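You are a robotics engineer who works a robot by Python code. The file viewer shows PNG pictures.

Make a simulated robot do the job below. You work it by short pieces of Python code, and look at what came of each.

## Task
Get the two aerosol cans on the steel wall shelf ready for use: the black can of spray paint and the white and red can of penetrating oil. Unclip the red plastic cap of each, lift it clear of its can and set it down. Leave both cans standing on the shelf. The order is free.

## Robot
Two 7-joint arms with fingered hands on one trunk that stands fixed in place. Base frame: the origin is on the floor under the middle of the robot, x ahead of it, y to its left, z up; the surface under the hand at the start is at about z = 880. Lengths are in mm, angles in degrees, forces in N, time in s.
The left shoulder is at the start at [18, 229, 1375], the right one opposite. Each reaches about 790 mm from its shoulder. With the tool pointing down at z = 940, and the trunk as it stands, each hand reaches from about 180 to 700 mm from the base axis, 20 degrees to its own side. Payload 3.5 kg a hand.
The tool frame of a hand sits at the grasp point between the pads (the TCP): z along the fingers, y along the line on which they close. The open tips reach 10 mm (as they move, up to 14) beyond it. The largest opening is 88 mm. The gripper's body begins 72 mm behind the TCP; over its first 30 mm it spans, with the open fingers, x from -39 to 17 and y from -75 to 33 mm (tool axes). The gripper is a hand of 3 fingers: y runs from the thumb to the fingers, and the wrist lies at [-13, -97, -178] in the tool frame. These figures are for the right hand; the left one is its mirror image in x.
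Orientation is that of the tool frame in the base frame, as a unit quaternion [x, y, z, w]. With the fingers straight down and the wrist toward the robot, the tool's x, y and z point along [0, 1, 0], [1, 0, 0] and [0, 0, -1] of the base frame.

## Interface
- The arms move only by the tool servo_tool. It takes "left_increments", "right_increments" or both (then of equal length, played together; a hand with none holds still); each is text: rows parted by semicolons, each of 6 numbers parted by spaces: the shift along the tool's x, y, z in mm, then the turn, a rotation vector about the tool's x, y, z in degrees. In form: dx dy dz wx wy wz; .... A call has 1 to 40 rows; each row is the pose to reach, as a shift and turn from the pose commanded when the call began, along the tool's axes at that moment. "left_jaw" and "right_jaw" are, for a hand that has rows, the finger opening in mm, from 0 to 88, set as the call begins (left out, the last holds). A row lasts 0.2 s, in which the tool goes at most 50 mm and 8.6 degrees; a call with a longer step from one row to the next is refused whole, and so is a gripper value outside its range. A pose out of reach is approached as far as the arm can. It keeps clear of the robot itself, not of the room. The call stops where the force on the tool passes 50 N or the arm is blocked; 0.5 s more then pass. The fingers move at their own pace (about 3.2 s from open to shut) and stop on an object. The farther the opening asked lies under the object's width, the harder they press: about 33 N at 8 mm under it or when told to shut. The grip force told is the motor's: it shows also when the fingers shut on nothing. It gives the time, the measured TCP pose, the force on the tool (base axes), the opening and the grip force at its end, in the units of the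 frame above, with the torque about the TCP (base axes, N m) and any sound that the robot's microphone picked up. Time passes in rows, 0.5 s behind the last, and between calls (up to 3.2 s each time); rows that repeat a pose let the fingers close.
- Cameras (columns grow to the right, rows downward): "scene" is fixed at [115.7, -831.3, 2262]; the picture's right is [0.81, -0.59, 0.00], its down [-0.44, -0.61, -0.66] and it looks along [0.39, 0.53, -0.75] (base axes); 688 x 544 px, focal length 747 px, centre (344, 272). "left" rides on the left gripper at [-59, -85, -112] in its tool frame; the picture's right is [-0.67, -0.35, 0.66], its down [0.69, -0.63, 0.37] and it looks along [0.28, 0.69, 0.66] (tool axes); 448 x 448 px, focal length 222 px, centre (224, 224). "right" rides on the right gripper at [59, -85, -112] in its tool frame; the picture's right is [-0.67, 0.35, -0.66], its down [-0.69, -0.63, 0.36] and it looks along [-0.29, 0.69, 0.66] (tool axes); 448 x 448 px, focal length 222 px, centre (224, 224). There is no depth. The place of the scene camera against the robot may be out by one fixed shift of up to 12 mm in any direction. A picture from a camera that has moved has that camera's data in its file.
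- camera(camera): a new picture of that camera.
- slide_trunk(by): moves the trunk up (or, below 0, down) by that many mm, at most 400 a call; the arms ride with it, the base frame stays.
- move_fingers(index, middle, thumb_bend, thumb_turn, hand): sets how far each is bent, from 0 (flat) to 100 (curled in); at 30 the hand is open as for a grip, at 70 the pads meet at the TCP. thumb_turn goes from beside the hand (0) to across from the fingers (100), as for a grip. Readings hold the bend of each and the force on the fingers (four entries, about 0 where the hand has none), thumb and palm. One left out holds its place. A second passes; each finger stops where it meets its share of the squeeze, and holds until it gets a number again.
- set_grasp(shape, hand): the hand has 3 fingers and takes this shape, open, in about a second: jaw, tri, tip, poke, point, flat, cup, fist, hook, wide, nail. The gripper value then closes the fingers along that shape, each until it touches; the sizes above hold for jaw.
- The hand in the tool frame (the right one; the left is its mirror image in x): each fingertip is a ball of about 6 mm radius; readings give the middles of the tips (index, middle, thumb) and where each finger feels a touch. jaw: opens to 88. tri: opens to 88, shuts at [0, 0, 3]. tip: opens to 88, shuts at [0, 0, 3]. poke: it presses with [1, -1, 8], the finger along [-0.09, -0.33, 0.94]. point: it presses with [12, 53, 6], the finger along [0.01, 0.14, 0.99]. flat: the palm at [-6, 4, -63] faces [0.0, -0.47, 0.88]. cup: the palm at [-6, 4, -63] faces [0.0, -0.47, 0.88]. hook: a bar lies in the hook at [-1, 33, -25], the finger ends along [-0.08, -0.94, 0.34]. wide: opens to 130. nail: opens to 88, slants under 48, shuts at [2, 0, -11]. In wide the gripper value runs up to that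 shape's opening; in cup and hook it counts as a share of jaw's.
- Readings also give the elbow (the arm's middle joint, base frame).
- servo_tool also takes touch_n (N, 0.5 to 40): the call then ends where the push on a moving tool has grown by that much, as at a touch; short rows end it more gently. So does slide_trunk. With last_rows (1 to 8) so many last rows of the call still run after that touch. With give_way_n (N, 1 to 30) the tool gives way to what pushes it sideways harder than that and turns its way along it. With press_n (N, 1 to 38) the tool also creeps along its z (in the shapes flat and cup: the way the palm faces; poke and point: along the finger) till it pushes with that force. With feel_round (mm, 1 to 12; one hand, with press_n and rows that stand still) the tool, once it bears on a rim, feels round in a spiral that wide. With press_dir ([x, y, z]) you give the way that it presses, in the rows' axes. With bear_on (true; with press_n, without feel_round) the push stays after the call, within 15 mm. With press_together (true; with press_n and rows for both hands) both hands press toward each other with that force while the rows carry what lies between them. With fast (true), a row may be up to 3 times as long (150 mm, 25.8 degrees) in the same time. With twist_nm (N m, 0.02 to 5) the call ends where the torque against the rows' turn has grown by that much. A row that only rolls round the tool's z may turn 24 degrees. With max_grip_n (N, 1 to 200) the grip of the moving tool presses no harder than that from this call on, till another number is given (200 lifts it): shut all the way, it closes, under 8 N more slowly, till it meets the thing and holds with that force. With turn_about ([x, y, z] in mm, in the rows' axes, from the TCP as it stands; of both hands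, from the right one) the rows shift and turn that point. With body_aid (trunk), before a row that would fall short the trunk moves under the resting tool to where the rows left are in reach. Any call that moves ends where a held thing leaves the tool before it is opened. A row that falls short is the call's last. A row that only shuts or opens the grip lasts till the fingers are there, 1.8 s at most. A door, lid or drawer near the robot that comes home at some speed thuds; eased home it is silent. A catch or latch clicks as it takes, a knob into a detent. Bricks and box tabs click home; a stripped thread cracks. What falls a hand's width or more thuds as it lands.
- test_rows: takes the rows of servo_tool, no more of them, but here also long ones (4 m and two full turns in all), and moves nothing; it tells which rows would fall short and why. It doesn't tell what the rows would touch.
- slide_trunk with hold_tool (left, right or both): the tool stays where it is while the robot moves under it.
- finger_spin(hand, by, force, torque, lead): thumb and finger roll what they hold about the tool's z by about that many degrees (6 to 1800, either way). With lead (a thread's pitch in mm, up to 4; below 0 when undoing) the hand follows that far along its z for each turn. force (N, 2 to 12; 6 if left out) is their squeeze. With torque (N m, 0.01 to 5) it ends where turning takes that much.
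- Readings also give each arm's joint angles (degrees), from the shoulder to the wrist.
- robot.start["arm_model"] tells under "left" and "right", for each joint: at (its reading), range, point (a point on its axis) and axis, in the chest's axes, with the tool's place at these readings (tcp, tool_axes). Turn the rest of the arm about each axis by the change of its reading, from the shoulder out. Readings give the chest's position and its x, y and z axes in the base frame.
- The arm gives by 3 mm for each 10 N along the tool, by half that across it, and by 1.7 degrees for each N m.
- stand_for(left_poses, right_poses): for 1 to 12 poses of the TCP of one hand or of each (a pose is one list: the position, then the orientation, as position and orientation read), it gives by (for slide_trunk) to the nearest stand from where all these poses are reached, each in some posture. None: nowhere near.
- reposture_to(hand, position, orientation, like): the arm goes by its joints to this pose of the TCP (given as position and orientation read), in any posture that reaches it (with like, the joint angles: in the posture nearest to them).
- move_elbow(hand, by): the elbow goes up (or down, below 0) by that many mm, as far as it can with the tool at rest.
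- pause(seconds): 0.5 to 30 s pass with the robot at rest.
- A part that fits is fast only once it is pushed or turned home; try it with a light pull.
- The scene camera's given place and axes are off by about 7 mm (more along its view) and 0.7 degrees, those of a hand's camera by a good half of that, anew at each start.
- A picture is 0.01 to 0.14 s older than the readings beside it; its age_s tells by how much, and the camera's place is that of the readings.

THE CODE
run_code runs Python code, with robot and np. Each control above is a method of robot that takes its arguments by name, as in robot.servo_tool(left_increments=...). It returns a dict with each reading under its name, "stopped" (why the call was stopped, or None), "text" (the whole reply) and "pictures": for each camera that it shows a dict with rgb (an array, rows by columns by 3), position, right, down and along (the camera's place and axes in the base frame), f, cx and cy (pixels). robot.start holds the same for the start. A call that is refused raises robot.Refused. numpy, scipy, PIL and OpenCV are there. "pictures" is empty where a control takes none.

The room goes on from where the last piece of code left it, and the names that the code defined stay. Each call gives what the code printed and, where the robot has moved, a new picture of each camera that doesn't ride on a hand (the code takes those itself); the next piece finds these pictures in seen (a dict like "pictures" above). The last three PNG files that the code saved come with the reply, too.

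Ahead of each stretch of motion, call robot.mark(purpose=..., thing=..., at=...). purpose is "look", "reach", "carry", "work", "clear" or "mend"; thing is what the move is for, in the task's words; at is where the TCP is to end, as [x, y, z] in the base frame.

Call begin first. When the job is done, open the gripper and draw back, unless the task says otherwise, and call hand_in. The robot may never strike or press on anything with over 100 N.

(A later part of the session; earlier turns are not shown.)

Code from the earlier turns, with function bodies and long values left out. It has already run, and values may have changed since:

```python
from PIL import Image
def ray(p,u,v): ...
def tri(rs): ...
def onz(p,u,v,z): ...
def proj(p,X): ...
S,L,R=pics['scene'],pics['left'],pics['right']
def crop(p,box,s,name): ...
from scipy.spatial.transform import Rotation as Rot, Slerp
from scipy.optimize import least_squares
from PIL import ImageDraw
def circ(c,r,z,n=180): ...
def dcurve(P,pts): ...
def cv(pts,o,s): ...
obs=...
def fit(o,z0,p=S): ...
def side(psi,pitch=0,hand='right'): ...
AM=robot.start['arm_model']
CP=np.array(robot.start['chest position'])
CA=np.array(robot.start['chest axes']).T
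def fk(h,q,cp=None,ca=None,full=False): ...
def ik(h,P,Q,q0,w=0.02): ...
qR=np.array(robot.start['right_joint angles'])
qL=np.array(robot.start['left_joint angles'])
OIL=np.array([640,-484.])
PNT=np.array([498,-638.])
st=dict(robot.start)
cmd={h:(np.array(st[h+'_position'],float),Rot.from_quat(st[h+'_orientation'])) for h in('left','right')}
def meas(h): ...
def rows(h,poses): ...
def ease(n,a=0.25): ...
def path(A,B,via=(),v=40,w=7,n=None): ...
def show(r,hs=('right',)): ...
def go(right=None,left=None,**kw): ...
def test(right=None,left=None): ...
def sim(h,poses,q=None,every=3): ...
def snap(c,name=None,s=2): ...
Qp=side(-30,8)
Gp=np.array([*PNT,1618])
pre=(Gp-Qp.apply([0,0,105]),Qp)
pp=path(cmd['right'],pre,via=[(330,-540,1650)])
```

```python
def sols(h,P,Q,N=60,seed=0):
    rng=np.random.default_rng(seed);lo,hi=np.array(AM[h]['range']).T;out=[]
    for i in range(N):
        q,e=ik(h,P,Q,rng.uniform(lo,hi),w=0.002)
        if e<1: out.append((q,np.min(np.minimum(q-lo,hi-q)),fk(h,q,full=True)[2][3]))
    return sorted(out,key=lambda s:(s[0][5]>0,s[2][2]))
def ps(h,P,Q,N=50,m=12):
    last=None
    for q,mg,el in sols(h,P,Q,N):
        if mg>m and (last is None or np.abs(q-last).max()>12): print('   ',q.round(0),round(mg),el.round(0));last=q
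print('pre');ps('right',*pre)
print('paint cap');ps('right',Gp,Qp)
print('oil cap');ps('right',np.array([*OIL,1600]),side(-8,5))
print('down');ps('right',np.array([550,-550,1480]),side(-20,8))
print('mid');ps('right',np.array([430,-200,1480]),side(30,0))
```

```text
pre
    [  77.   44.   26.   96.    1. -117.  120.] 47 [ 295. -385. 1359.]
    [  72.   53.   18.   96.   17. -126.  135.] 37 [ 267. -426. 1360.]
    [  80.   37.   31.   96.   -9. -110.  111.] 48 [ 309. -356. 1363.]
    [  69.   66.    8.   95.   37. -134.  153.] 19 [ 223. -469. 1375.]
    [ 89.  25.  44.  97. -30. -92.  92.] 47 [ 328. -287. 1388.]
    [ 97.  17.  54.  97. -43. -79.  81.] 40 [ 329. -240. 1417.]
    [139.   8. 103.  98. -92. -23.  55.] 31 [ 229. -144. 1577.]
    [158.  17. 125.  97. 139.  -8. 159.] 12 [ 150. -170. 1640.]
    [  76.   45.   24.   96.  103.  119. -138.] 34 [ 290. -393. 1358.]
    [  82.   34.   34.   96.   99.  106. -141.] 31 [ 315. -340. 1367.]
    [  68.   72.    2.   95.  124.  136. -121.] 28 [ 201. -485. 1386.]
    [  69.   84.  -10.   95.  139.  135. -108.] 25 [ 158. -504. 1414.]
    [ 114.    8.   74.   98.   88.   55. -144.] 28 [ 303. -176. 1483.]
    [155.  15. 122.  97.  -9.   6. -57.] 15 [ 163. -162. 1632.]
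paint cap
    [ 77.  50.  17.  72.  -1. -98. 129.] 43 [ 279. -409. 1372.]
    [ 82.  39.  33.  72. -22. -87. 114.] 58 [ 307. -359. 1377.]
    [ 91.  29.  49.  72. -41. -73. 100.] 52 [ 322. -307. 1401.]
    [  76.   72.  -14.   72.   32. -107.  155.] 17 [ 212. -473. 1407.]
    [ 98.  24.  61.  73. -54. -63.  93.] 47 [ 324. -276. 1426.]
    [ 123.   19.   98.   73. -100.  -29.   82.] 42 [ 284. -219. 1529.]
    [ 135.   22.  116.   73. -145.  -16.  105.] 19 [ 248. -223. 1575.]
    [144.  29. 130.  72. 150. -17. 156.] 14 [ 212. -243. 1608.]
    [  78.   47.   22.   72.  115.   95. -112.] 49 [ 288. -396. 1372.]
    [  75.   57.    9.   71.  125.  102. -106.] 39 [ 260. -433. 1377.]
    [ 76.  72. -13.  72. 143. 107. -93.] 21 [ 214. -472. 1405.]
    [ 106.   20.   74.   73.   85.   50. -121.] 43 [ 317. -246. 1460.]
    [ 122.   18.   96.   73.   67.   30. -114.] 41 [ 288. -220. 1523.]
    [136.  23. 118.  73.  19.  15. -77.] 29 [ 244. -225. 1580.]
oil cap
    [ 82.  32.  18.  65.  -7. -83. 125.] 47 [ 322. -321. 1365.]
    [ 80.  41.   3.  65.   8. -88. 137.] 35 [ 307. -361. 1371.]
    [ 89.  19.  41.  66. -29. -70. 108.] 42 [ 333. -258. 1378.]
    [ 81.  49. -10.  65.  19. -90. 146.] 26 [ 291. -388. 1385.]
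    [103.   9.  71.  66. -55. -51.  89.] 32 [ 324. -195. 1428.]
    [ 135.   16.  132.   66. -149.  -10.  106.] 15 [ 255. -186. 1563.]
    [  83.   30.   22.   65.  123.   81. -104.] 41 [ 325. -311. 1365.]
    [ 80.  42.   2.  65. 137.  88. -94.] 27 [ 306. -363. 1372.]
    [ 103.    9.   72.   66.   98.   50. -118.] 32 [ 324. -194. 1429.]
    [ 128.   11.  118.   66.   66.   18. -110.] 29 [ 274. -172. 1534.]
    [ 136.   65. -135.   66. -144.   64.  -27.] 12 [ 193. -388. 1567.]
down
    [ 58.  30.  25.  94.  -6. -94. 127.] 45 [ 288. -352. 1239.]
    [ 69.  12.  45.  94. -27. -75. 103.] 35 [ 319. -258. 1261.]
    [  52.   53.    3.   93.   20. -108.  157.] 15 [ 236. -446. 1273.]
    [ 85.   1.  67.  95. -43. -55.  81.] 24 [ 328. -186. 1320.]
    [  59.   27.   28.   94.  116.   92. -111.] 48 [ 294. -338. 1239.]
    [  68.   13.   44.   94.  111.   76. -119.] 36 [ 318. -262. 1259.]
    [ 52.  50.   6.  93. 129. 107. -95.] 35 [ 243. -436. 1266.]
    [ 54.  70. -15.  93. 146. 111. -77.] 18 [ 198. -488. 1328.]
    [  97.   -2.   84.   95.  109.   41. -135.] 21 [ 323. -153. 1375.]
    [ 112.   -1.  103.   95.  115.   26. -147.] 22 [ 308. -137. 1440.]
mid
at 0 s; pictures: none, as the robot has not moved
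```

```python
def jpath(h,q0,q1,n=10):
    for s in np.linspace(0,1,n+1):
        P,Q,pts=fk(h,q0+(q1-q0)*s,full=True)
        print('  %.1f'%s,P.round(0),'n',round((P[0]-P[1])*.7071),'wr',pts[5].round(0),'elb',pts[3].round(0),'dP',round(np.linalg.norm(P[:2]-PNT)),'dO',round(np.linalg.norm(P[:2]-OIL)))
qa,_=ik('right',*pre,np.array([77,44,26,96,1,-117,120.]));qb,_=ik('right',*pre,np.array([76,45,24,96,103,119,-138.]))
for q in(qa,qb): print(q.round());jpath('right',qR,q)
for X,psi in(((540,-60,1420),60),((540,-60,1300),60),((560,-100,1450),50)):
    print(X,psi);ps('right',np.array(X,float),side(psi,0),30)
```

```text
[  77.   44.   26.   96.    1. -117.  120.]
  0.0 [ 308. -354. 1703.] n 468 wr [ 211. -367. 1881.] elb [ 128. -209. 1656.] dP 341 dO 356
  0.1 [ 275. -481. 1661.] n 535 wr [ 237. -410. 1847.] elb [ 165. -225. 1640.] dP 273 dO 365
  0.2 [ 210. -577. 1665.] n 556 wr [ 251. -445. 1814.] elb [ 198. -241. 1619.] dP 294 dO 440
  0.3 [ 149. -629. 1713.] n 550 wr [ 256. -472. 1784.] elb [ 228. -259. 1594.] dP 349 dO 512
  0.4 [ 123. -639. 1787.] n 539 wr [ 255. -488. 1760.] elb [ 253. -276. 1566.] dP 375 dO 540
  0.5 [ 147. -621. 1857.] n 543 wr [ 253. -495. 1740.] elb [ 273. -294. 1534.] dP 352 dO 512
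  0.6 [ 215. -595. 1894.] n 573 wr [ 253. -491. 1723.] elb [ 288. -313. 1501.] dP 286 dO 439
  0.7 [ 304. -575. 1881.] n 621 wr [ 257. -480. 1708.] elb [ 298. -331. 1466.] dP 204 dO 348
  0.8 [ 380. -570. 1820.] n 672 wr [ 267. -462. 1692.] elb [ 302. -350. 1430.] dP 136 dO 273
  0.9 [ 419. -578. 1729.] n 705 wr [ 282. -439. 1672.] elb [ 301. -368. 1394.] dP 100 dO 240
  1.0 [ 408. -586. 1633.] n 703 wr [ 302. -413. 1645.] elb [ 295. -385. 1359.] dP 104 dO 253
[  76.   45.   24.   96.  103.  119. -138.]
  0.0 [ 308. -354. 1703.] n 468 wr [ 211. -367. 1881.] elb [ 128. -209. 1656.] dP 341 dO 356
  0.1 [ 330. -411. 1666.] n 524 wr [ 237. -411. 1847.] elb [ 165. -226. 1640.] dP 282 dO 319
  0.2 [ 342. -468. 1633.] n 573 wr [ 250. -448. 1813.] elb [ 199. -243. 1619.] dP 231 dO 299
  0.3 [ 346. -523. 1609.] n 614 wr [ 254. -475. 1784.] elb [ 228. -261. 1593.] dP 191 dO 297
  0.4 [ 343. -572. 1596.] n 647 wr [ 253. -492. 1759.] elb [ 253. -280. 1565.] dP 169 dO 310
  0.5 [ 337. -611. 1595.] n 670 wr [ 250. -498. 1739.] elb [ 272. -299. 1533.] dP 163 dO 329
  0.6 [ 333. -637. 1606.] n 686 wr [ 249. -494. 1723.] elb [ 287. -318. 1500.] dP 165 dO 343
  0.7 [ 336. -646. 1623.] n 694 wr [ 253. -482. 1709.] elb [ 296. -337. 1465.] dP 163 dO 345
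  0.8 [ 349. -639. 1638.] n 699 wr [ 264. -463. 1693.] elb [ 300. -356. 1429.] dP 149 dO 329
  0.9 [ 374. -617. 1644.] n 701 wr [ 281. -439. 1673.] elb [ 298. -375. 1393.] dP 125 dO 297
  1.0 [ 408. -586. 1633.] n 703 wr [ 302. -413. 1645.] elb [ 290. -393. 1358.] dP 104 dO 253
(540, -60, 1420) 60
    [ 47.  -3.   3. 117.  36. -85. 111.] 20 [ 251. -192. 1146.]
    [ 49.  23. -14. 118.  38. -77. 137.] 26 [ 271. -313. 1181.]
    [ 116.   65. -108.  119.   15.  -56. -134.] 25 [ 237. -400. 1508.]
(540, -60, 1300) 60
    [ 27.  -5.  -2. 117.  31. -62.  96.] 18 [ 171. -198. 1080.]
    [ 29.  10. -12. 117.  26. -58. 115.] 27 [ 189. -273. 1090.]
    [ 38.  35. -31. 117.  15. -55. 152.] 20 [ 222. -378. 1160.]
    [  90.   60.  -99.  119.    0.  -66. -132.] 25 [ 274. -410. 1406.]
    [ 70.  59. -74. 119. 150.  60.  -6.] 14 [ 263. -430. 1330.]
    [ 114.   50. -129.  118.  140.   75.   34.] 18 [ 280. -345. 1494.]
(560, -100, 1450) 50
    [ 52.  12.  -3. 116.  32. -87. 130.] 28 [ 280. -261. 1179.]
    [ 58.  39. -23. 116.  37. -81. 157.] 15 [ 282. -373. 1250.]
    [ 110.   68.  -96.  118.   29.  -63. -146.] 26 [ 231. -419. 1493.]
at 0 s; pictures: none, as the robot has not moved
```

```python
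def ikm(h,P,Q,q0):
    lo,hi=np.array(AM[h]['range']).T
    def res(q):
        p,r=fk(h,q);m=np.minimum(q-lo,hi-q)
        return np.concatenate([p-P,(r*Q.inv()).as_rotvec()*200,0.05*np.maximum(0,45-m)**2/20])
    r=least_squares(res,np.clip(q0,lo+2,hi-2),bounds=(lo+1,hi-1),max_nfev=80);q=r.x
    return q,np.linalg.norm(r.fun[:6]),np.min(np.minimum(q-lo,hi-q))
for X in ((540,-200,1450),(540,-200,1330),(500,-150,1330),(520,-250,1500),(560,-150,1500),(500,-200,1250)):
    for psi in(20,40):
        q,e,m=ikm('right',np.array(X,float),side(psi,0),np.array([50,20,0,115,130,80,-110.]))
        print(X,psi,q.round(),round(e,1),round(m),fk('right',q,full=True)[2][3].round())
```

```text
(540, -200, 1450) 20 [  51.   17.   -7.  123.  124.  110. -101.] 0.0 21 [ 278. -283. 1180.]
(540, -200, 1450) 40 [  50.   -1.   17.  124.  151.   97. -127.] 0.2 13 [ 267. -206. 1162.]
(540, -200, 1330) 20 [ 31.  16. -14. 124. 124.  90. -82.] 0.0 20 [ 199. -297. 1102.]
(540, -200, 1330) 40 [ 104.   75. -115.  127.  148.   79.   12.] 0.2 16 [ 214. -452. 1463.]
(500, -150, 1330) 20 [ 32.  13. -24. 129. 110. 102. -86.] 0.1 15 [ 201. -278. 1099.]
(500, -150, 1330) 40 [ 31.  36. -23. 134. 147.  85. -68.] 0.2 10 [ 194. -390. 1141.]
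(520, -250, 1500) 20 [  56.   17.    5.  125.  127.  116. -116.] 0.1 19 [ 294. -282. 1208.]
(520, -250, 1500) 40 [  62.    1.   31.  124.  148.  113. -144.] 0.2 16 [ 299. -205. 1214.]
(560, -150, 1500) 20 [ 64.  19. -14. 112. 121. 117. -98.] 0.0 32 [ 313. -269. 1246.]
(560, -150, 1500) 40 [  60.    3.   10.  115.  145.   99. -118.] 0.1 19 [ 296. -205. 1208.]
(500, -200, 1250) 20 [ 14.  14. -19. 128. 119.  78. -71.] 0.1 16 [ 116. -299. 1058.]
(500, -200, 1250) 40 [ 37.  67. -52. 131. 137.  75. -20.] 0.1 13 [ 165. -492. 1253.]
at 0 s; pictures: none, as the robot has not moved
```

```python
pre=(Gp-Qp.apply([0,0,115]),Qp)
qb,_=ik('right',*pre,qb)
robot.mark(purpose='reach',thing='red cap of the spray paint can',at=[float(v) for v in Gp])
r=robot.reposture_to(hand='right',position=[float(v) for v in pre[0]],orientation=[float(v) for v in Qp.as_quat()],like=[float(v) for v in qb]);st.update(r);show(r)
cmd['right']=pre
R1=snap('right','r.png');S1=snap('scene','s.png')
print(r['chest position'])
```

```text
t 3.6 stopped None
right {'position': [400.2, -581.6, 1634.6], 'orientation': [0.73, -0.195, 0.632, 0.171], 'contact_force': [-0.1, 0.5, 0.6], 'ft_torque': [-0.01, 0.0, -0.01], 'grip_width': 88.0, 'grip_force': 0.1, 'shape': 'jaw', 'bend': [30.0, 30.0, 30.0, 97.0], 'finger forces': [0.0, 0.1, 0.0, 0.0, 0.1, 0.0], 'fingertips': [[5.1, 48.2, 1.8], [-9.0, 49.4, 3.0], [-0.4, -49.6, 1.1]], 'joint angles': [155.5, 12.9, 120.1, 99.0, 12.3, 6.0, -78.5], 'elbow': [157.8, -151.5, 1632.1]}
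[-26.8, -1.6, 1336.7]
at 4 s; pictures: scene, r.png, s.png
```

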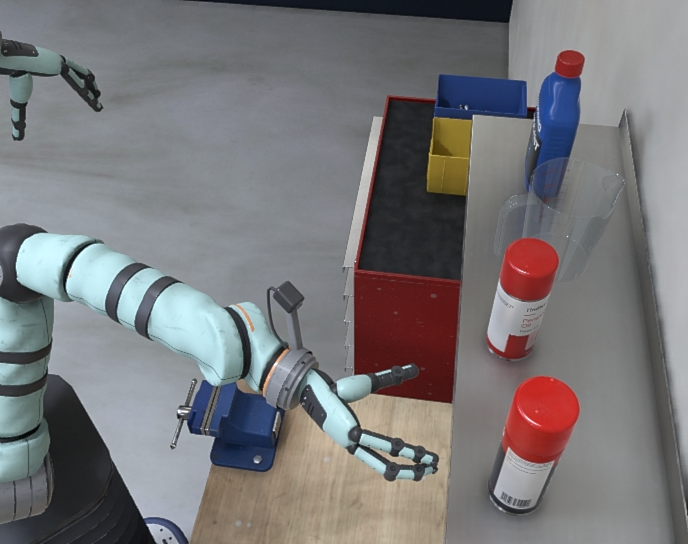

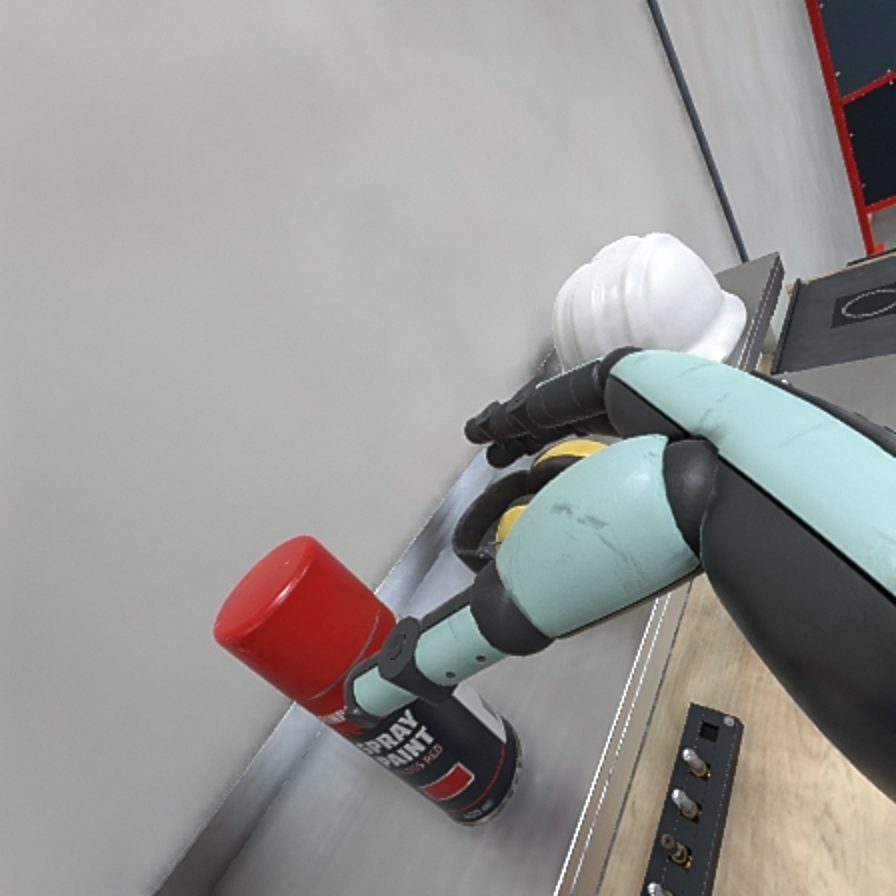

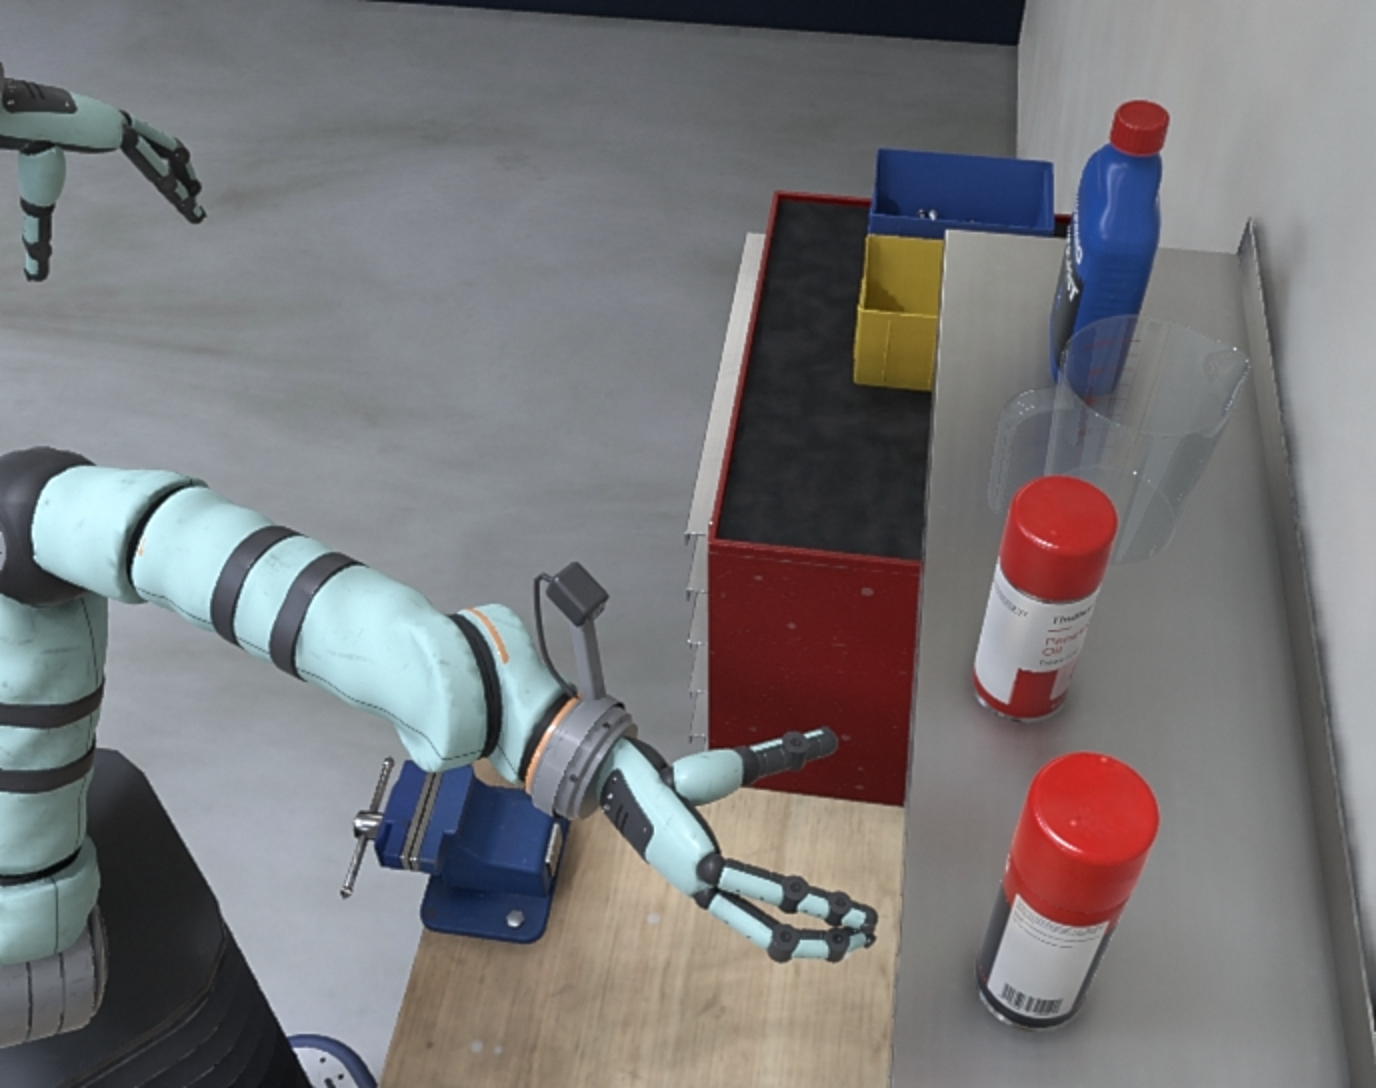

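```python
def overlay(p,box,s,name,curves=(),pts=()):
    im=Image.fromarray(np.array(p['rgb'],dtype=np.uint8)).crop(box); im=im.resize((im.width*s,im.height*s),Image.BICUBIC);d=ImageDraw.Draw(im)
    for c in curves:
        u=(proj(p,c)-box[:2])*s;d.line([tuple(x) for x in u],fill=(0,255,0),width=1)
    for x in pts:
        u=(proj(p,x)-box[:2])*s;d.ellipse([u[0]-3,u[1]-3,u[0]+3,u[1]+3],fill=(255,255,0))
    im.save(name)
def tips(h):
    P,Q=meas(h);return P+Q.apply(np.array(st[h+'_fingertips']))
overlay(R1,(90,190,290,430),5,'a.png',[circ(PNT,30.8,1637),circ(PNT,33,1589.6),circ(PNT,33,1450)],tips('right'))
overlay(S1,(260,270,460,500),5,'b.png',[],list(tips('right'))+[R1['position']])
P,Q=np.array(robot.start['right_position']),Rot.from_quat(robot.start['right_orientation'])
t0=P+Q.apply(np.array(robot.start['right_fingertips']))
overlay(S,(0,60,290,320),4,'c.png',[],list(t0)+list(tips('left')))
```

```text
at 4 s; pictures: a.png, b.png, c.png
```

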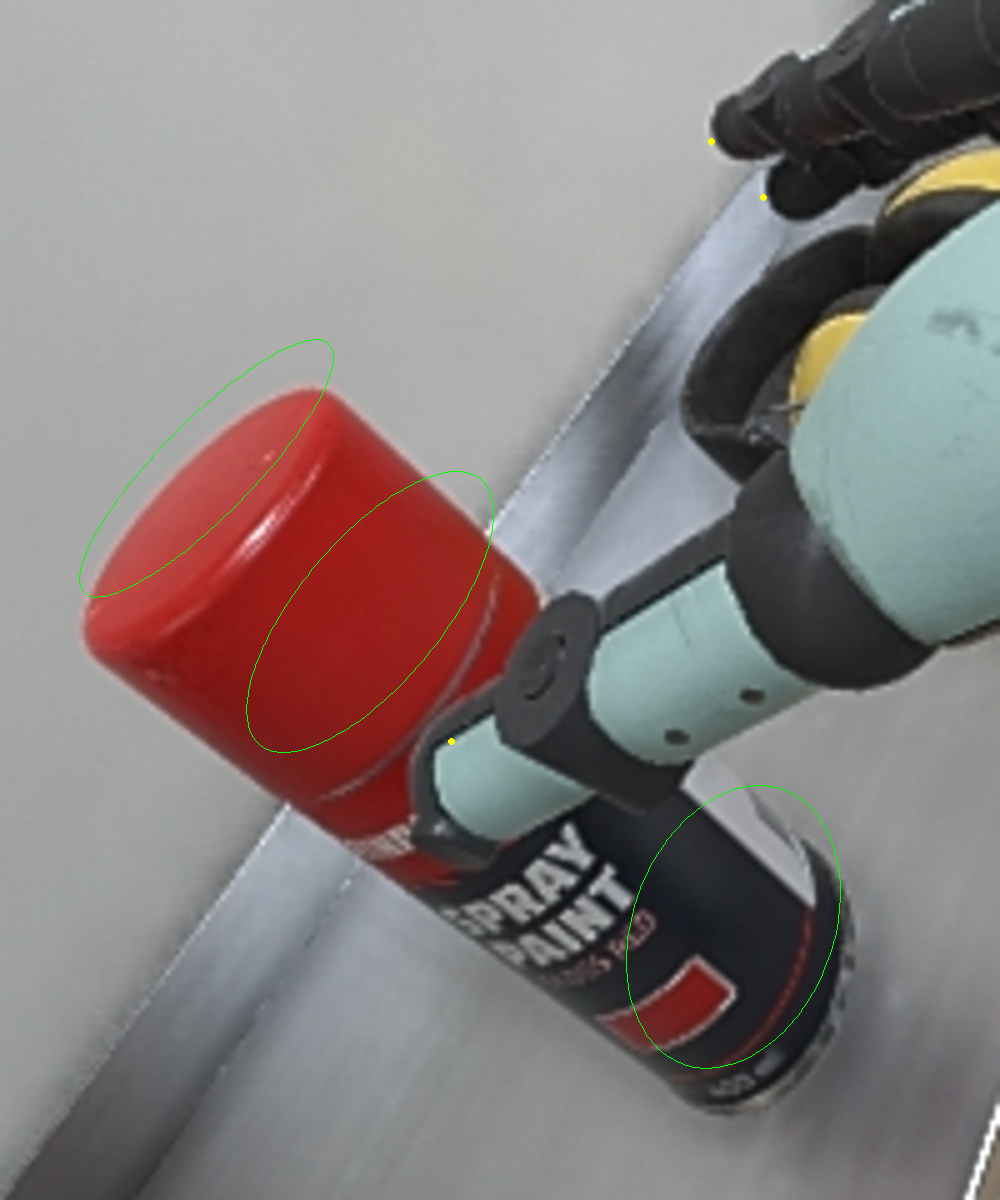

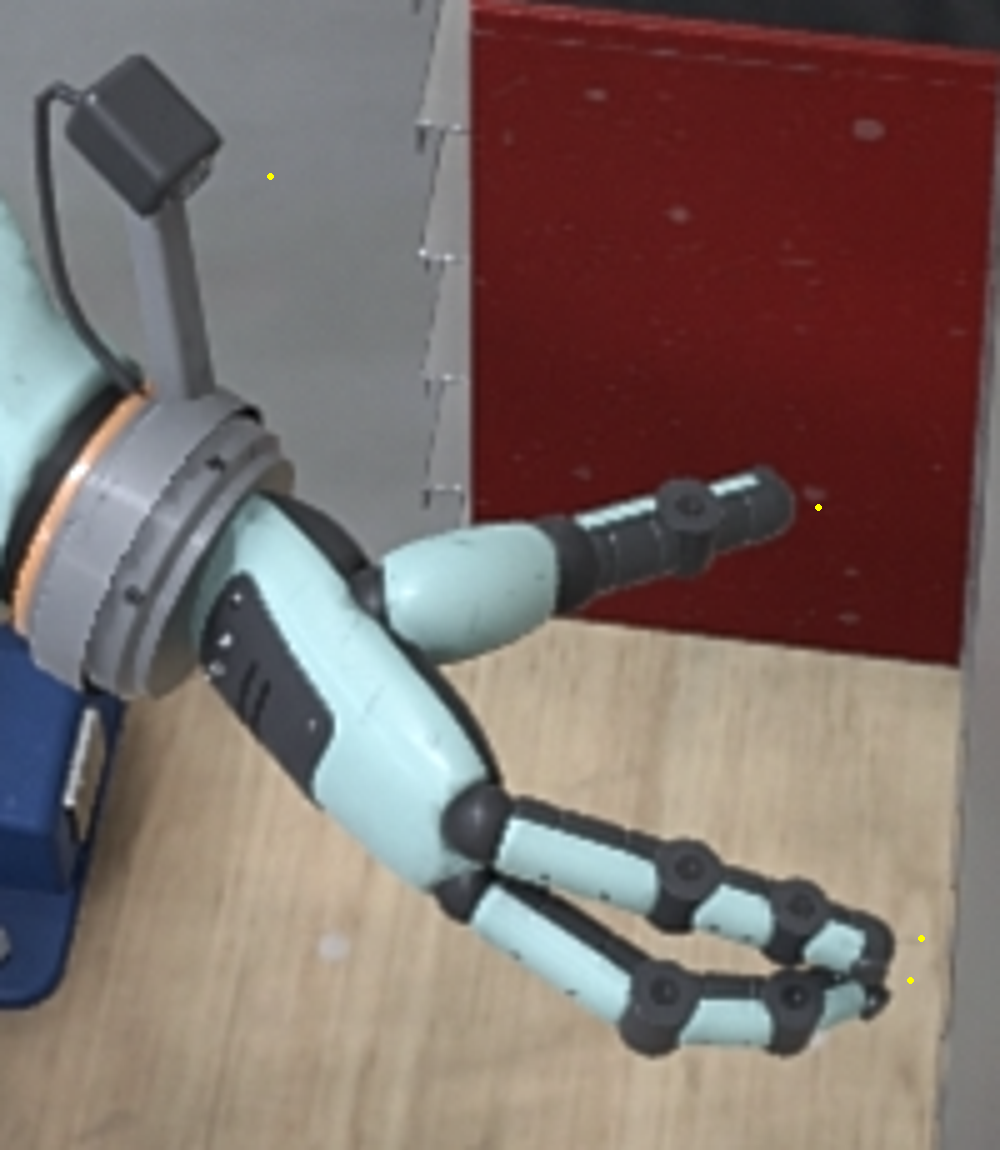

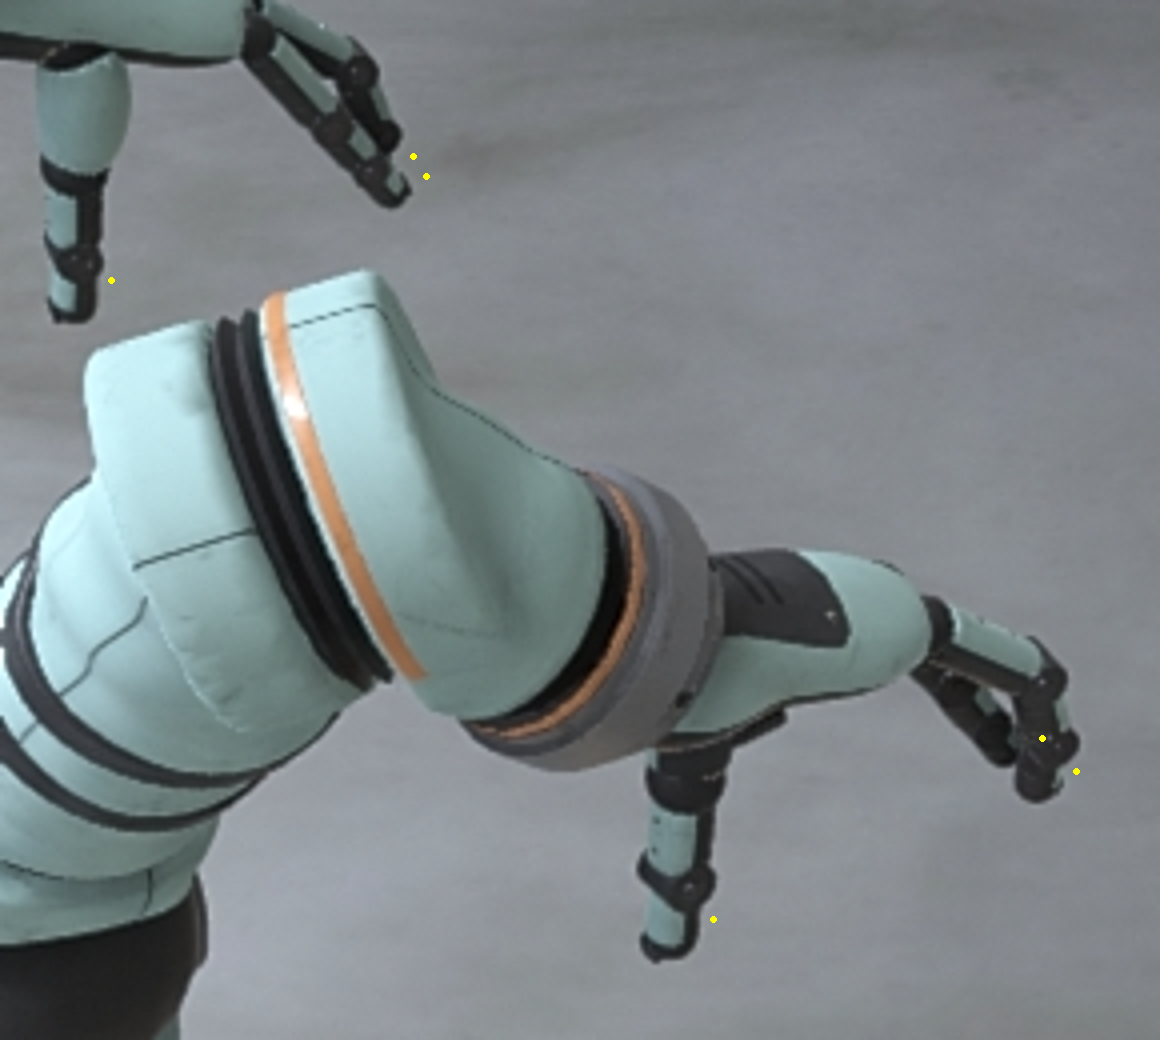

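```python
def adj(p,d):
    M=np.stack([p['right'],p['down'],p['along']],1);M2=M@Rot.from_rotvec(np.radians(d[3:])).as_matrix()
    q=dict(p);q['position']=np.array(p['position'])+M@d[:3];q['right'],q['down'],q['along']=M2.T;return q
t1=tips('right');tl=tips('left')
known=[('S',S1,t1[0],cv([(868,948)],(260,270),5)[0],2),('S',S1,t1[1],cv([(862,990)],(260,270),5)[0],2),('S',S1,t1[2],cv([(768,503)],(260,270),5)[0],2),
 ('S',S,t0[0],cv([(997,745)],(0,60),4)[0],2),('S',S,t0[1],cv([(1037,780)],(0,60),4)[0],2),('S',S,t0[2],cv([(674,937)],(0,60),4)[0],2),
 ('S',S,tl[2],cv([(77,300)],(0,60),4)[0],2),('S',S,tl[0],cv([(393,190)],(0,60),4)[0],2),
 ('R',R1,t1[0],cv([(742,128)],(90,190),5)[0],2),('R',R1,t1[1],cv([(796,187)],(90,190),5)[0],2),('R',R1,t1[2],cv([(470,760)],(90,190),5)[0],5)]
common=[[('S',S,(472.8,115)),('L',L,(223.3,127)),('R',R,(182.2,74.5))],
 [('S',S,(571,57.5)),('L',L,(216,11.5)),('R',R,(275.5,68.5))],
 [('S',S,(355,270)),('L',L,(278,230)),('R',R,(71,144.5))]]
cobs=[('paint','S',S,obs['paint']),('oil','S',S,obs['oil']),
 ('paint','R',R1,dict(top=cv([(83,625),(105,570),(160,495),(230,428),(290,392),(325,390)],(90,190),5),seam=cv([(497,585),(485,635),(450,695),(400,755),(355,790),(320,800)],(90,190),5),base=cv([(830,860),(855,930),(850,1000),(815,1070),(770,1108),(720,1115),(680,1095)],(90,190),5))),
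 ('oil','L',L,dict(base=cv([(915,152),(950,158),(1020,125),(1085,75)],(200,0),5))),
 ('oil','R',R,dict(base=cv([(415,968),(400,1010),(425,1075),(470,1098)],(160,50),6)))]
edge=[('S',S,(472.8,115)),('S',S,(446,543)),('S',S,(460.4,282)),('R',R,(270,446)),('L',L,(446,19)),('R',R1,(278,446)),('R',R1,(329,300)),('R',R1,(389,126))]
def unpack(x): return dict(S=x[0:6],R=x[6:12],L=x[12:18]),x[18],dict(paint=x[19:25],oil=x[25:31]),x[31:40].reshape(3,3),x[40:42]
def res(x):
    D,z0,C,X,e=unpack(x);o=[D['S']/[8,8,10,.6,.6,.6],D['R']/[3,3,4,.35,.35,.35],D['L']/[3,3,4,.35,.35,.35]]
    for c,p,P,u,s in known:o.append((proj(adj(p,D[c]),P)-u)/s)
    for P,l in zip(X,common):
        for c,p,u in l:o.append((proj(adj(p,D[c]),P)-u)/1.)
    o.append([X[0][2]-z0])
    for k,c,p,ob in cobs:
        a=C[k];pa=adj(p,D[c])
        for key,cc in(('top',circ(a[:2],a[2],a[3]-1.5,90)),('seam',circ(a[:2],a[5],a[4],90)),('base',circ(a[:2],a[5],z0,90))):
            if key in ob:o.append(dcurve(proj(pa,cc),ob[key])/.8)
    for c,p,u in edge:
        o_,d=ray(adj(p,D[c]),*u);t=(z0-o_[2])/d[2];P=o_+d*t;o.append([(P[0]*np.cos(e[0])+P[1]*np.sin(e[0])-e[1])/(1.5*t/p['f'])])
    return np.concatenate(o)
x0=np.r_[np.zeros(18),1450,498,-638,31,1637,1590,33,640,-484,31,1620,1576,33,926,-96,1451,915,-272,1663,785,54,999,-np.pi/4,724]
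sol=least_squares(res,x0,x_scale=np.r_[np.ones(40),.01,1],max_nfev=60);D,Z0,C,X,e=unpack(sol.x)
np.set_printoptions(suppress=True,precision=1,linewidth=150)
print(D,Z0,C,X,np.degrees(e[0]),e[1],sol.cost);print(sol.fun)
print(np.sqrt(np.diag(np.linalg.inv(sol.jac.T@sol.jac))))
```

```text
{'S': array([12.4, -9.4, -1.6, -0.6, -0.2,  0.7]), 'R': array([-3.5,  1.2,  5.7, -0.2, -0.2,  0.1]), 'L': array([-2. ,  1.6,  1.2, -0.2, -0.5, -0. ])} 1430.1279550623315 {'paint': array([ 510.7, -641. ,   30.9, 1629.2, 1577. ,   32.9]), 'oil': array([ 656.3, -484.3,   31.2, 1605.8, 1561.2,   33. ])} [[ 956.1  -86.4 1430. ]
 [ 936.  -274.  1655.5]
 [ 809.    69.6  960.5]] -44.960788062631856 737.0505099987942 15.52637039435992
[ 1.5 -1.2 -0.2 -1.  -0.3  1.1 -1.2  0.4  1.4 -0.6 -0.5  0.3 -0.7  0.5  0.3 -0.5 -1.4 -0.   0.5 -0.6  0.2 -0.6  0.5  0.7  0.8  0.4 -0.   0.2  0.2
 -0.2 -0.4 -0.4 -0.6 -0.3 -0.4  0.1 -0.5 -0.   0.4 -0.2 -0.1  0.2 -0.7 -0.4 -0.   0.1 -0.   0.2 -0.5 -0.1 -0.1  0.1  0.   0.1  0.2  0.   0.  -0.2
 -0.1  0.5  0.3  0.   0.   0.6  0.4  0.7  0.   0.8  0.6  0.7  0.9  0.8  0.5  0.4  0.7  0.7  0.1  0.1  0.3  0.4  0.2  0.6  0.1  0.   0.3  0.3  0.1
  0.4  0.1  0.3  0.6  0.   0.1  0.4  0.2  0.1  0.   0.1  0.2  0.   0.2  0.5  0.2  0.   0.4  0.5  0.8  0.3  0.2  0.3  0.3  0.3  0.3  0.1  0.3  0.2
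  0.8  0.2  0.3  0.1  0.6  0.3  0.2  0.8 -0.8 -0.1 -0.5  0.4 -0.2 -0.6]
[ 2.7  2.7  2.9  0.2  0.2  0.1  1.1  1.1  1.4  0.2  0.2  0.2  2.6  2.5  2.9  0.2  0.2  0.2  2.   1.1  1.1  0.5  1.1  1.2  0.5  1.9  1.2  0.8  1.9
  1.7  0.7  4.7  2.8  2.2  4.2  2.1  2.3  8.3  6.9 12.3  0.   1.6]
at 4 s; pictures: none, as the robot has not moved
```

```python
PNT=C['paint'][:2].copy();OIL=C['oil'][:2].copy()
Qp=side(-28,8);Gp=np.array([*PNT,1605])+Qp.apply([0,0,1])
ap=path(cmd['right'],(Gp,Qp),v=22);print(len(ap),test(right=ap))
up=[(Gp+[0,0,z],Qp) for z in(20,40,65)]
def ns(n,s,z): return np.array([(n+s)*.70711,(s-n)*.70711,z])
print([( (c[0]-c[1])*.7071,(c[0]+c[1])*.7071) for c in(PNT,OIL)])
dn=path(up[-1],(ns(790,10,1458),side(-20,8)),via=[ns(760,10,1680)])
print(test(right=ap+up+dn));sim('right',ap+up+dn,every=2)
for psi in(-10,0,10):
  for pit in(-8,0,8): print(psi,pit,[robot.stand_for(right_poses=[[*OIL,z,*side(psi,pit).as_quat()]])['text'] for z in(1500,1585,1640)])
```

```text
8 every row is in reach
right fingertips at the last pose, as now bent (base frame): [[491.0, -686.0, 1610.0], [490.0, -686.0, 1596.0], [536.0, -598.0, 1605.0]]
[(np.float64(814.3777052946581), np.float64(-92.07888246097527)), (np.float64(806.5822100260291), np.float64(121.62770635677731))]
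right hand would fall short: row 18 (row 18: the arm would meet the robot's body; short by 25.0 mm and 1.0 degrees; another posture of the arm reaches the last pose; with body_aid the robot looks for a place from which the rows are in reach)
right fingertips at the last pose, as now bent (base frame): [[551.0, -599.0, 1463.0], [550.0, -599.0, 1449.0], [584.0, -505.0, 1458.0]]
0 [ 406. -585. 1632.] [154.  14. 120.  98.  13.   6. -78.] 0.0 elb [ 168. -158. 1628.]
2 [ 438. -602. 1624.] [149.  17. 121.  91.  14.   7. -76.] 0.0 elb [ 193. -179. 1618.]
4 [ 473. -620. 1615.] [143.  21. 121.  83.  15.   8. -75.] 0.0 elb [ 218. -203. 1602.]
6 [ 505. -638. 1607.] [137.  24. 121.  74.  16.  11. -74.] 0.0 elb [ 240. -228. 1584.]
8 [ 512. -641. 1625.] [136.  26. 120.  68.  14.  16. -75.] 0.0 elb [ 241. -240. 1583.]
10 [ 512. -641. 1670.] [137.  30. 118.  57.  11.  26. -78.] 0.0 elb [ 233. -258. 1589.]
12 [ 525. -601. 1664.] [138.  23. 118.  63.  12.  25. -77.] 0.0 elb [ 235. -223. 1588.]
14 [ 545. -559. 1609.] [137.  14. 121.  76.  16.  16. -71.] 0.0 elb [ 245. -177. 1572.]
16 [ 557. -548. 1538.] [133.  10. 126.  86.  22.   4. -66.] 0.0 elb [ 259. -160. 1551.]
18 [ 564. -550. 1472.] [129.   9. 130.  91.  26.  -8. -61.] 0.0 elb [ 275. -161. 1529.]
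19 [ 566. -552. 1458.] [128.   9. 131.  92.  27. -10. -60.] 0.0 elb [ 278. -163. 1523.]
-10 -8 ['by: 0.0', 'by: 0.0', 'by: 0.0']
-10 0 ['by: 0.0', 'by: 0.0', 'by: 0.0']
-10 8 ['by: 0.0', 'by: 0.0', 'by: None']
0 -8 ['by: 0.0', 'by: 0.0', 'by: 0.0']
0 0 ['by: 0.0', 'by: 0.0', 'by: 0.0']
0 8 ['by: 0.0', 'by: 0.0', 'by: 0.0']
10 -8 ['by: 0.0', 'by: 0.0', 'by: 0.0']
10 0 ['by: 0.0', 'by: 0.0', 'by: 0.0']
10 8 ['by: 0.0', 'by: 0.0', 'by: 0.0']
at 4 s; pictures: scene
```

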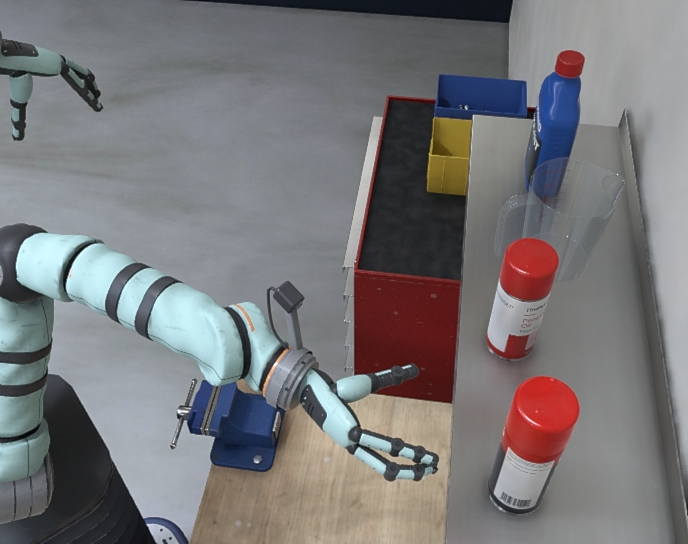

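```python
robot.mark(purpose='reach',thing='red cap of the spray paint can',at=[float(v) for v in Gp])
r=robot.move_elbow(hand='right',by=-230);st.update(r);show(r)
cmd['right']=meas('right')
ap=path(cmd['right'],(Gp,Qp),v=22);t=test(right=ap);print(t)
if t.startswith('every') and np.linalg.norm(meas('right')[0]-pre[0])<8:
    r=go(right=ap);show(r)
R2=snap('right','r.png');S2=snap('scene');crop(S2,(380,300,640,544),4,'s.png')
```

```text
t 4.4 stopped None
right {'position': [400.6, -581.6, 1634.6], 'orientation': [0.73, -0.195, 0.632, 0.172], 'contact_force': [0.2, 1.0, 0.3], 'ft_torque': [0.01, -0.01, 0.02], 'grip_width': 88.0, 'grip_force': 0.1, 'shape': 'jaw', 'bend': [30.0, 30.0, 30.0, 97.0], 'finger forces': [0.0, 0.0, 0.0, 0.0, 0.1, 0.0], 'fingertips': [[5.1, 48.2, 1.8], [-9.0, 49.4, 3.0], [-0.4, -49.6, 1.1]], 'joint angles': [153.8, 11.9, 117.9, 99.0, 34.4, 7.2, -99.6], 'elbow': [168.5, -147.6, 1626.5]}
every row is in reach
right fingertips at the last pose, as now bent (base frame): [[490.0, -685.0, 1609.0], [489.0, -686.0, 1595.0], [535.0, -597.0, 1605.0]]
t 6.5 stopped None
right {'position': [509.3, -641.0, 1604.0], 'orientation': [0.732, -0.185, 0.636, 0.156], 'contact_force': [0.6, 0.0, 0.0], 'ft_torque': [0.01, 0.03, 0.0], 'grip_width': 88.0, 'grip_force': 0.1, 'shape': 'jaw', 'bend': [30.0, 30.0, 30.0, 97.0], 'finger forces': [0.0, 0.0, 0.0, 0.0, 0.1, 0.0], 'fingertips': [[5.1, 48.2, 1.8], [-9.0, 49.4, 3.0], [-0.4, -49.6, 1.1]], 'joint angles': [133.7, 22.8, 116.1, 73.1, 36.0, 14.5, -91.0], 'elbow': [251.3, -225.2, 1572.8]}
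at 6 s; pictures: scene, r.png, s.png
```

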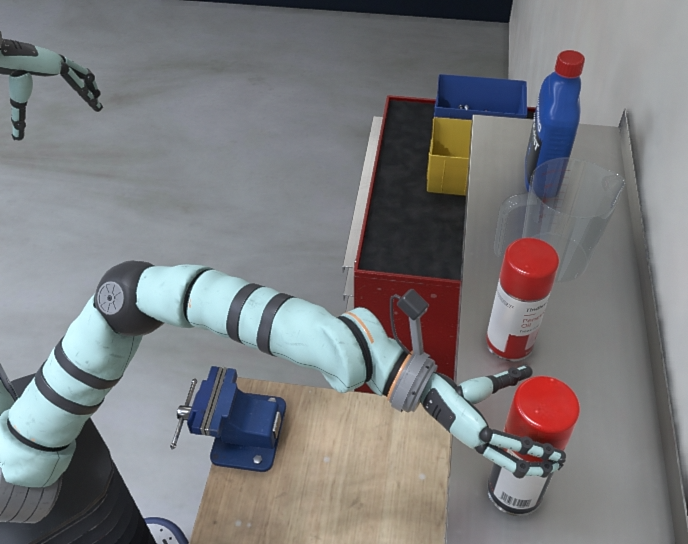

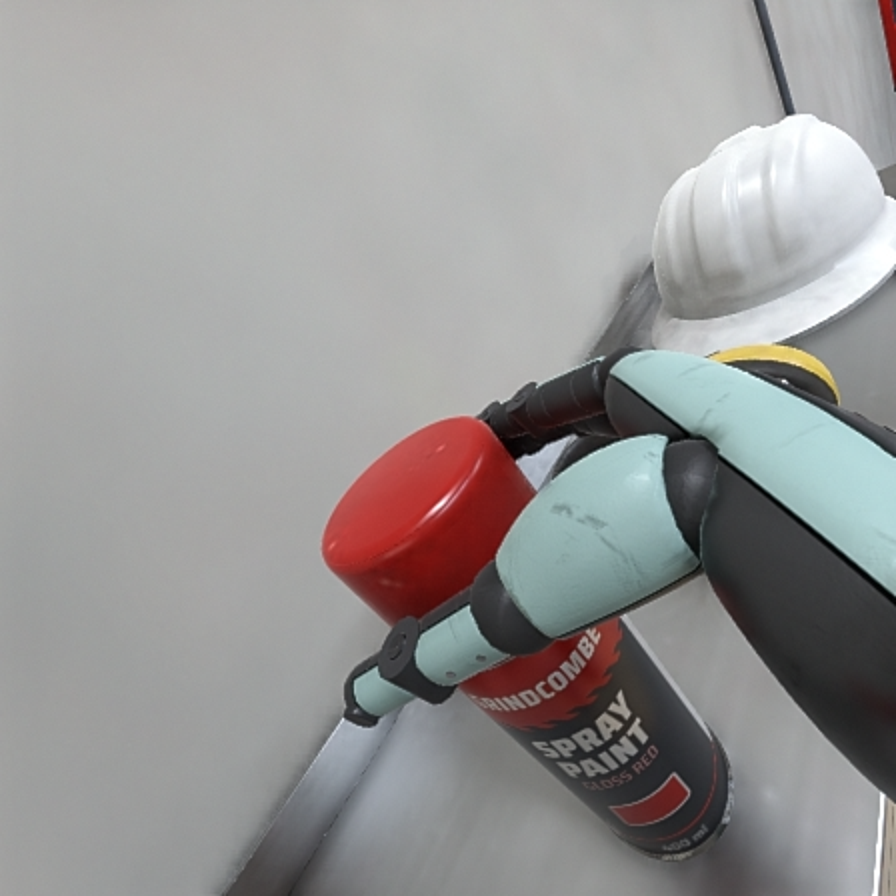

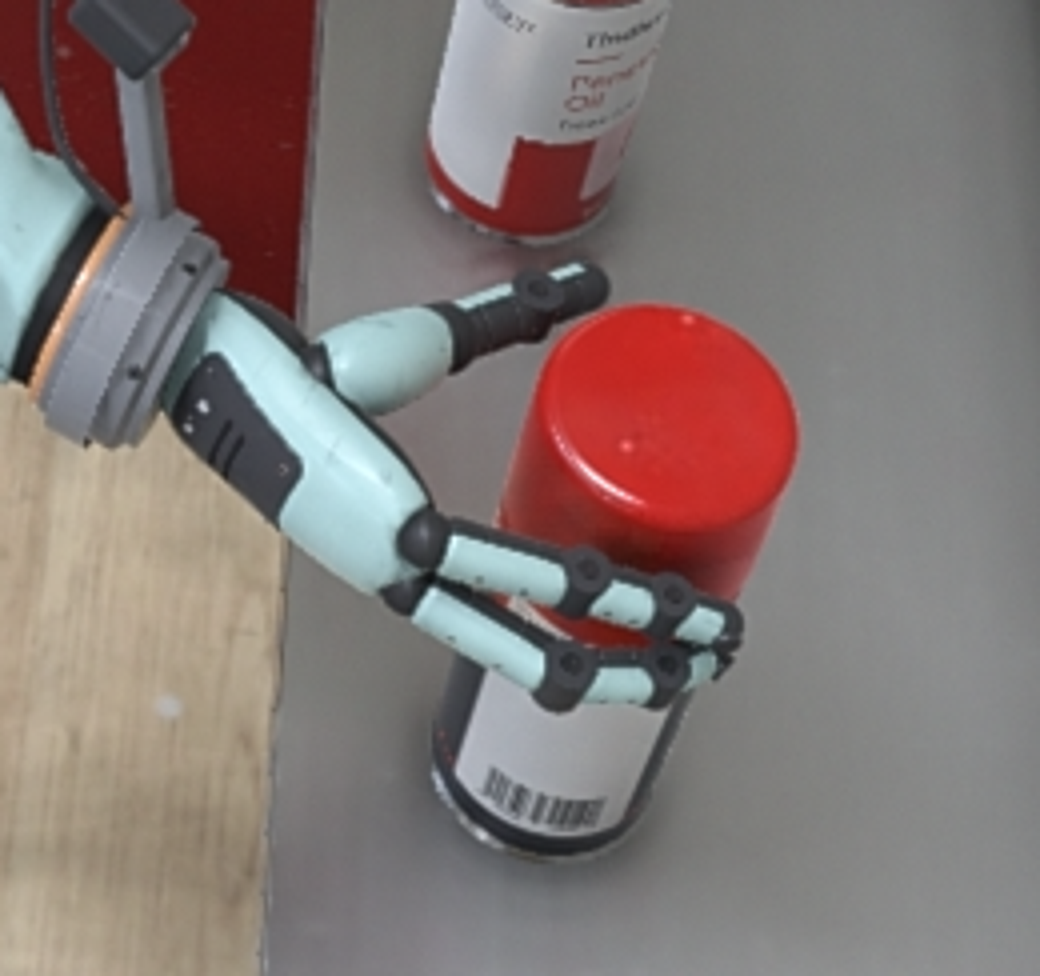

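```python
def canc(k,c=None,dz=0):
    a=C[k];c=a[:2] if c is None else c
    return [circ(c,a[2],a[3]-1.5+dz),circ(c,a[5],a[4]+dz),circ(c,a[5],Z0+dz)]
overlay(adj(R2,D['R']),(140,180,390,448),4,'a.png',canc('paint'),tips('right'))
overlay(adj(S2,D['S']),(420,330,620,530),5,'b.png',canc('paint'),tips('right'))
P,Q=meas('right');print(Q.inv().apply(np.array([*PNT,P[2]])-P))
```

```text
[ 0.2 -0.7  1.3]
at 6 s; pictures: a.png, b.png
```

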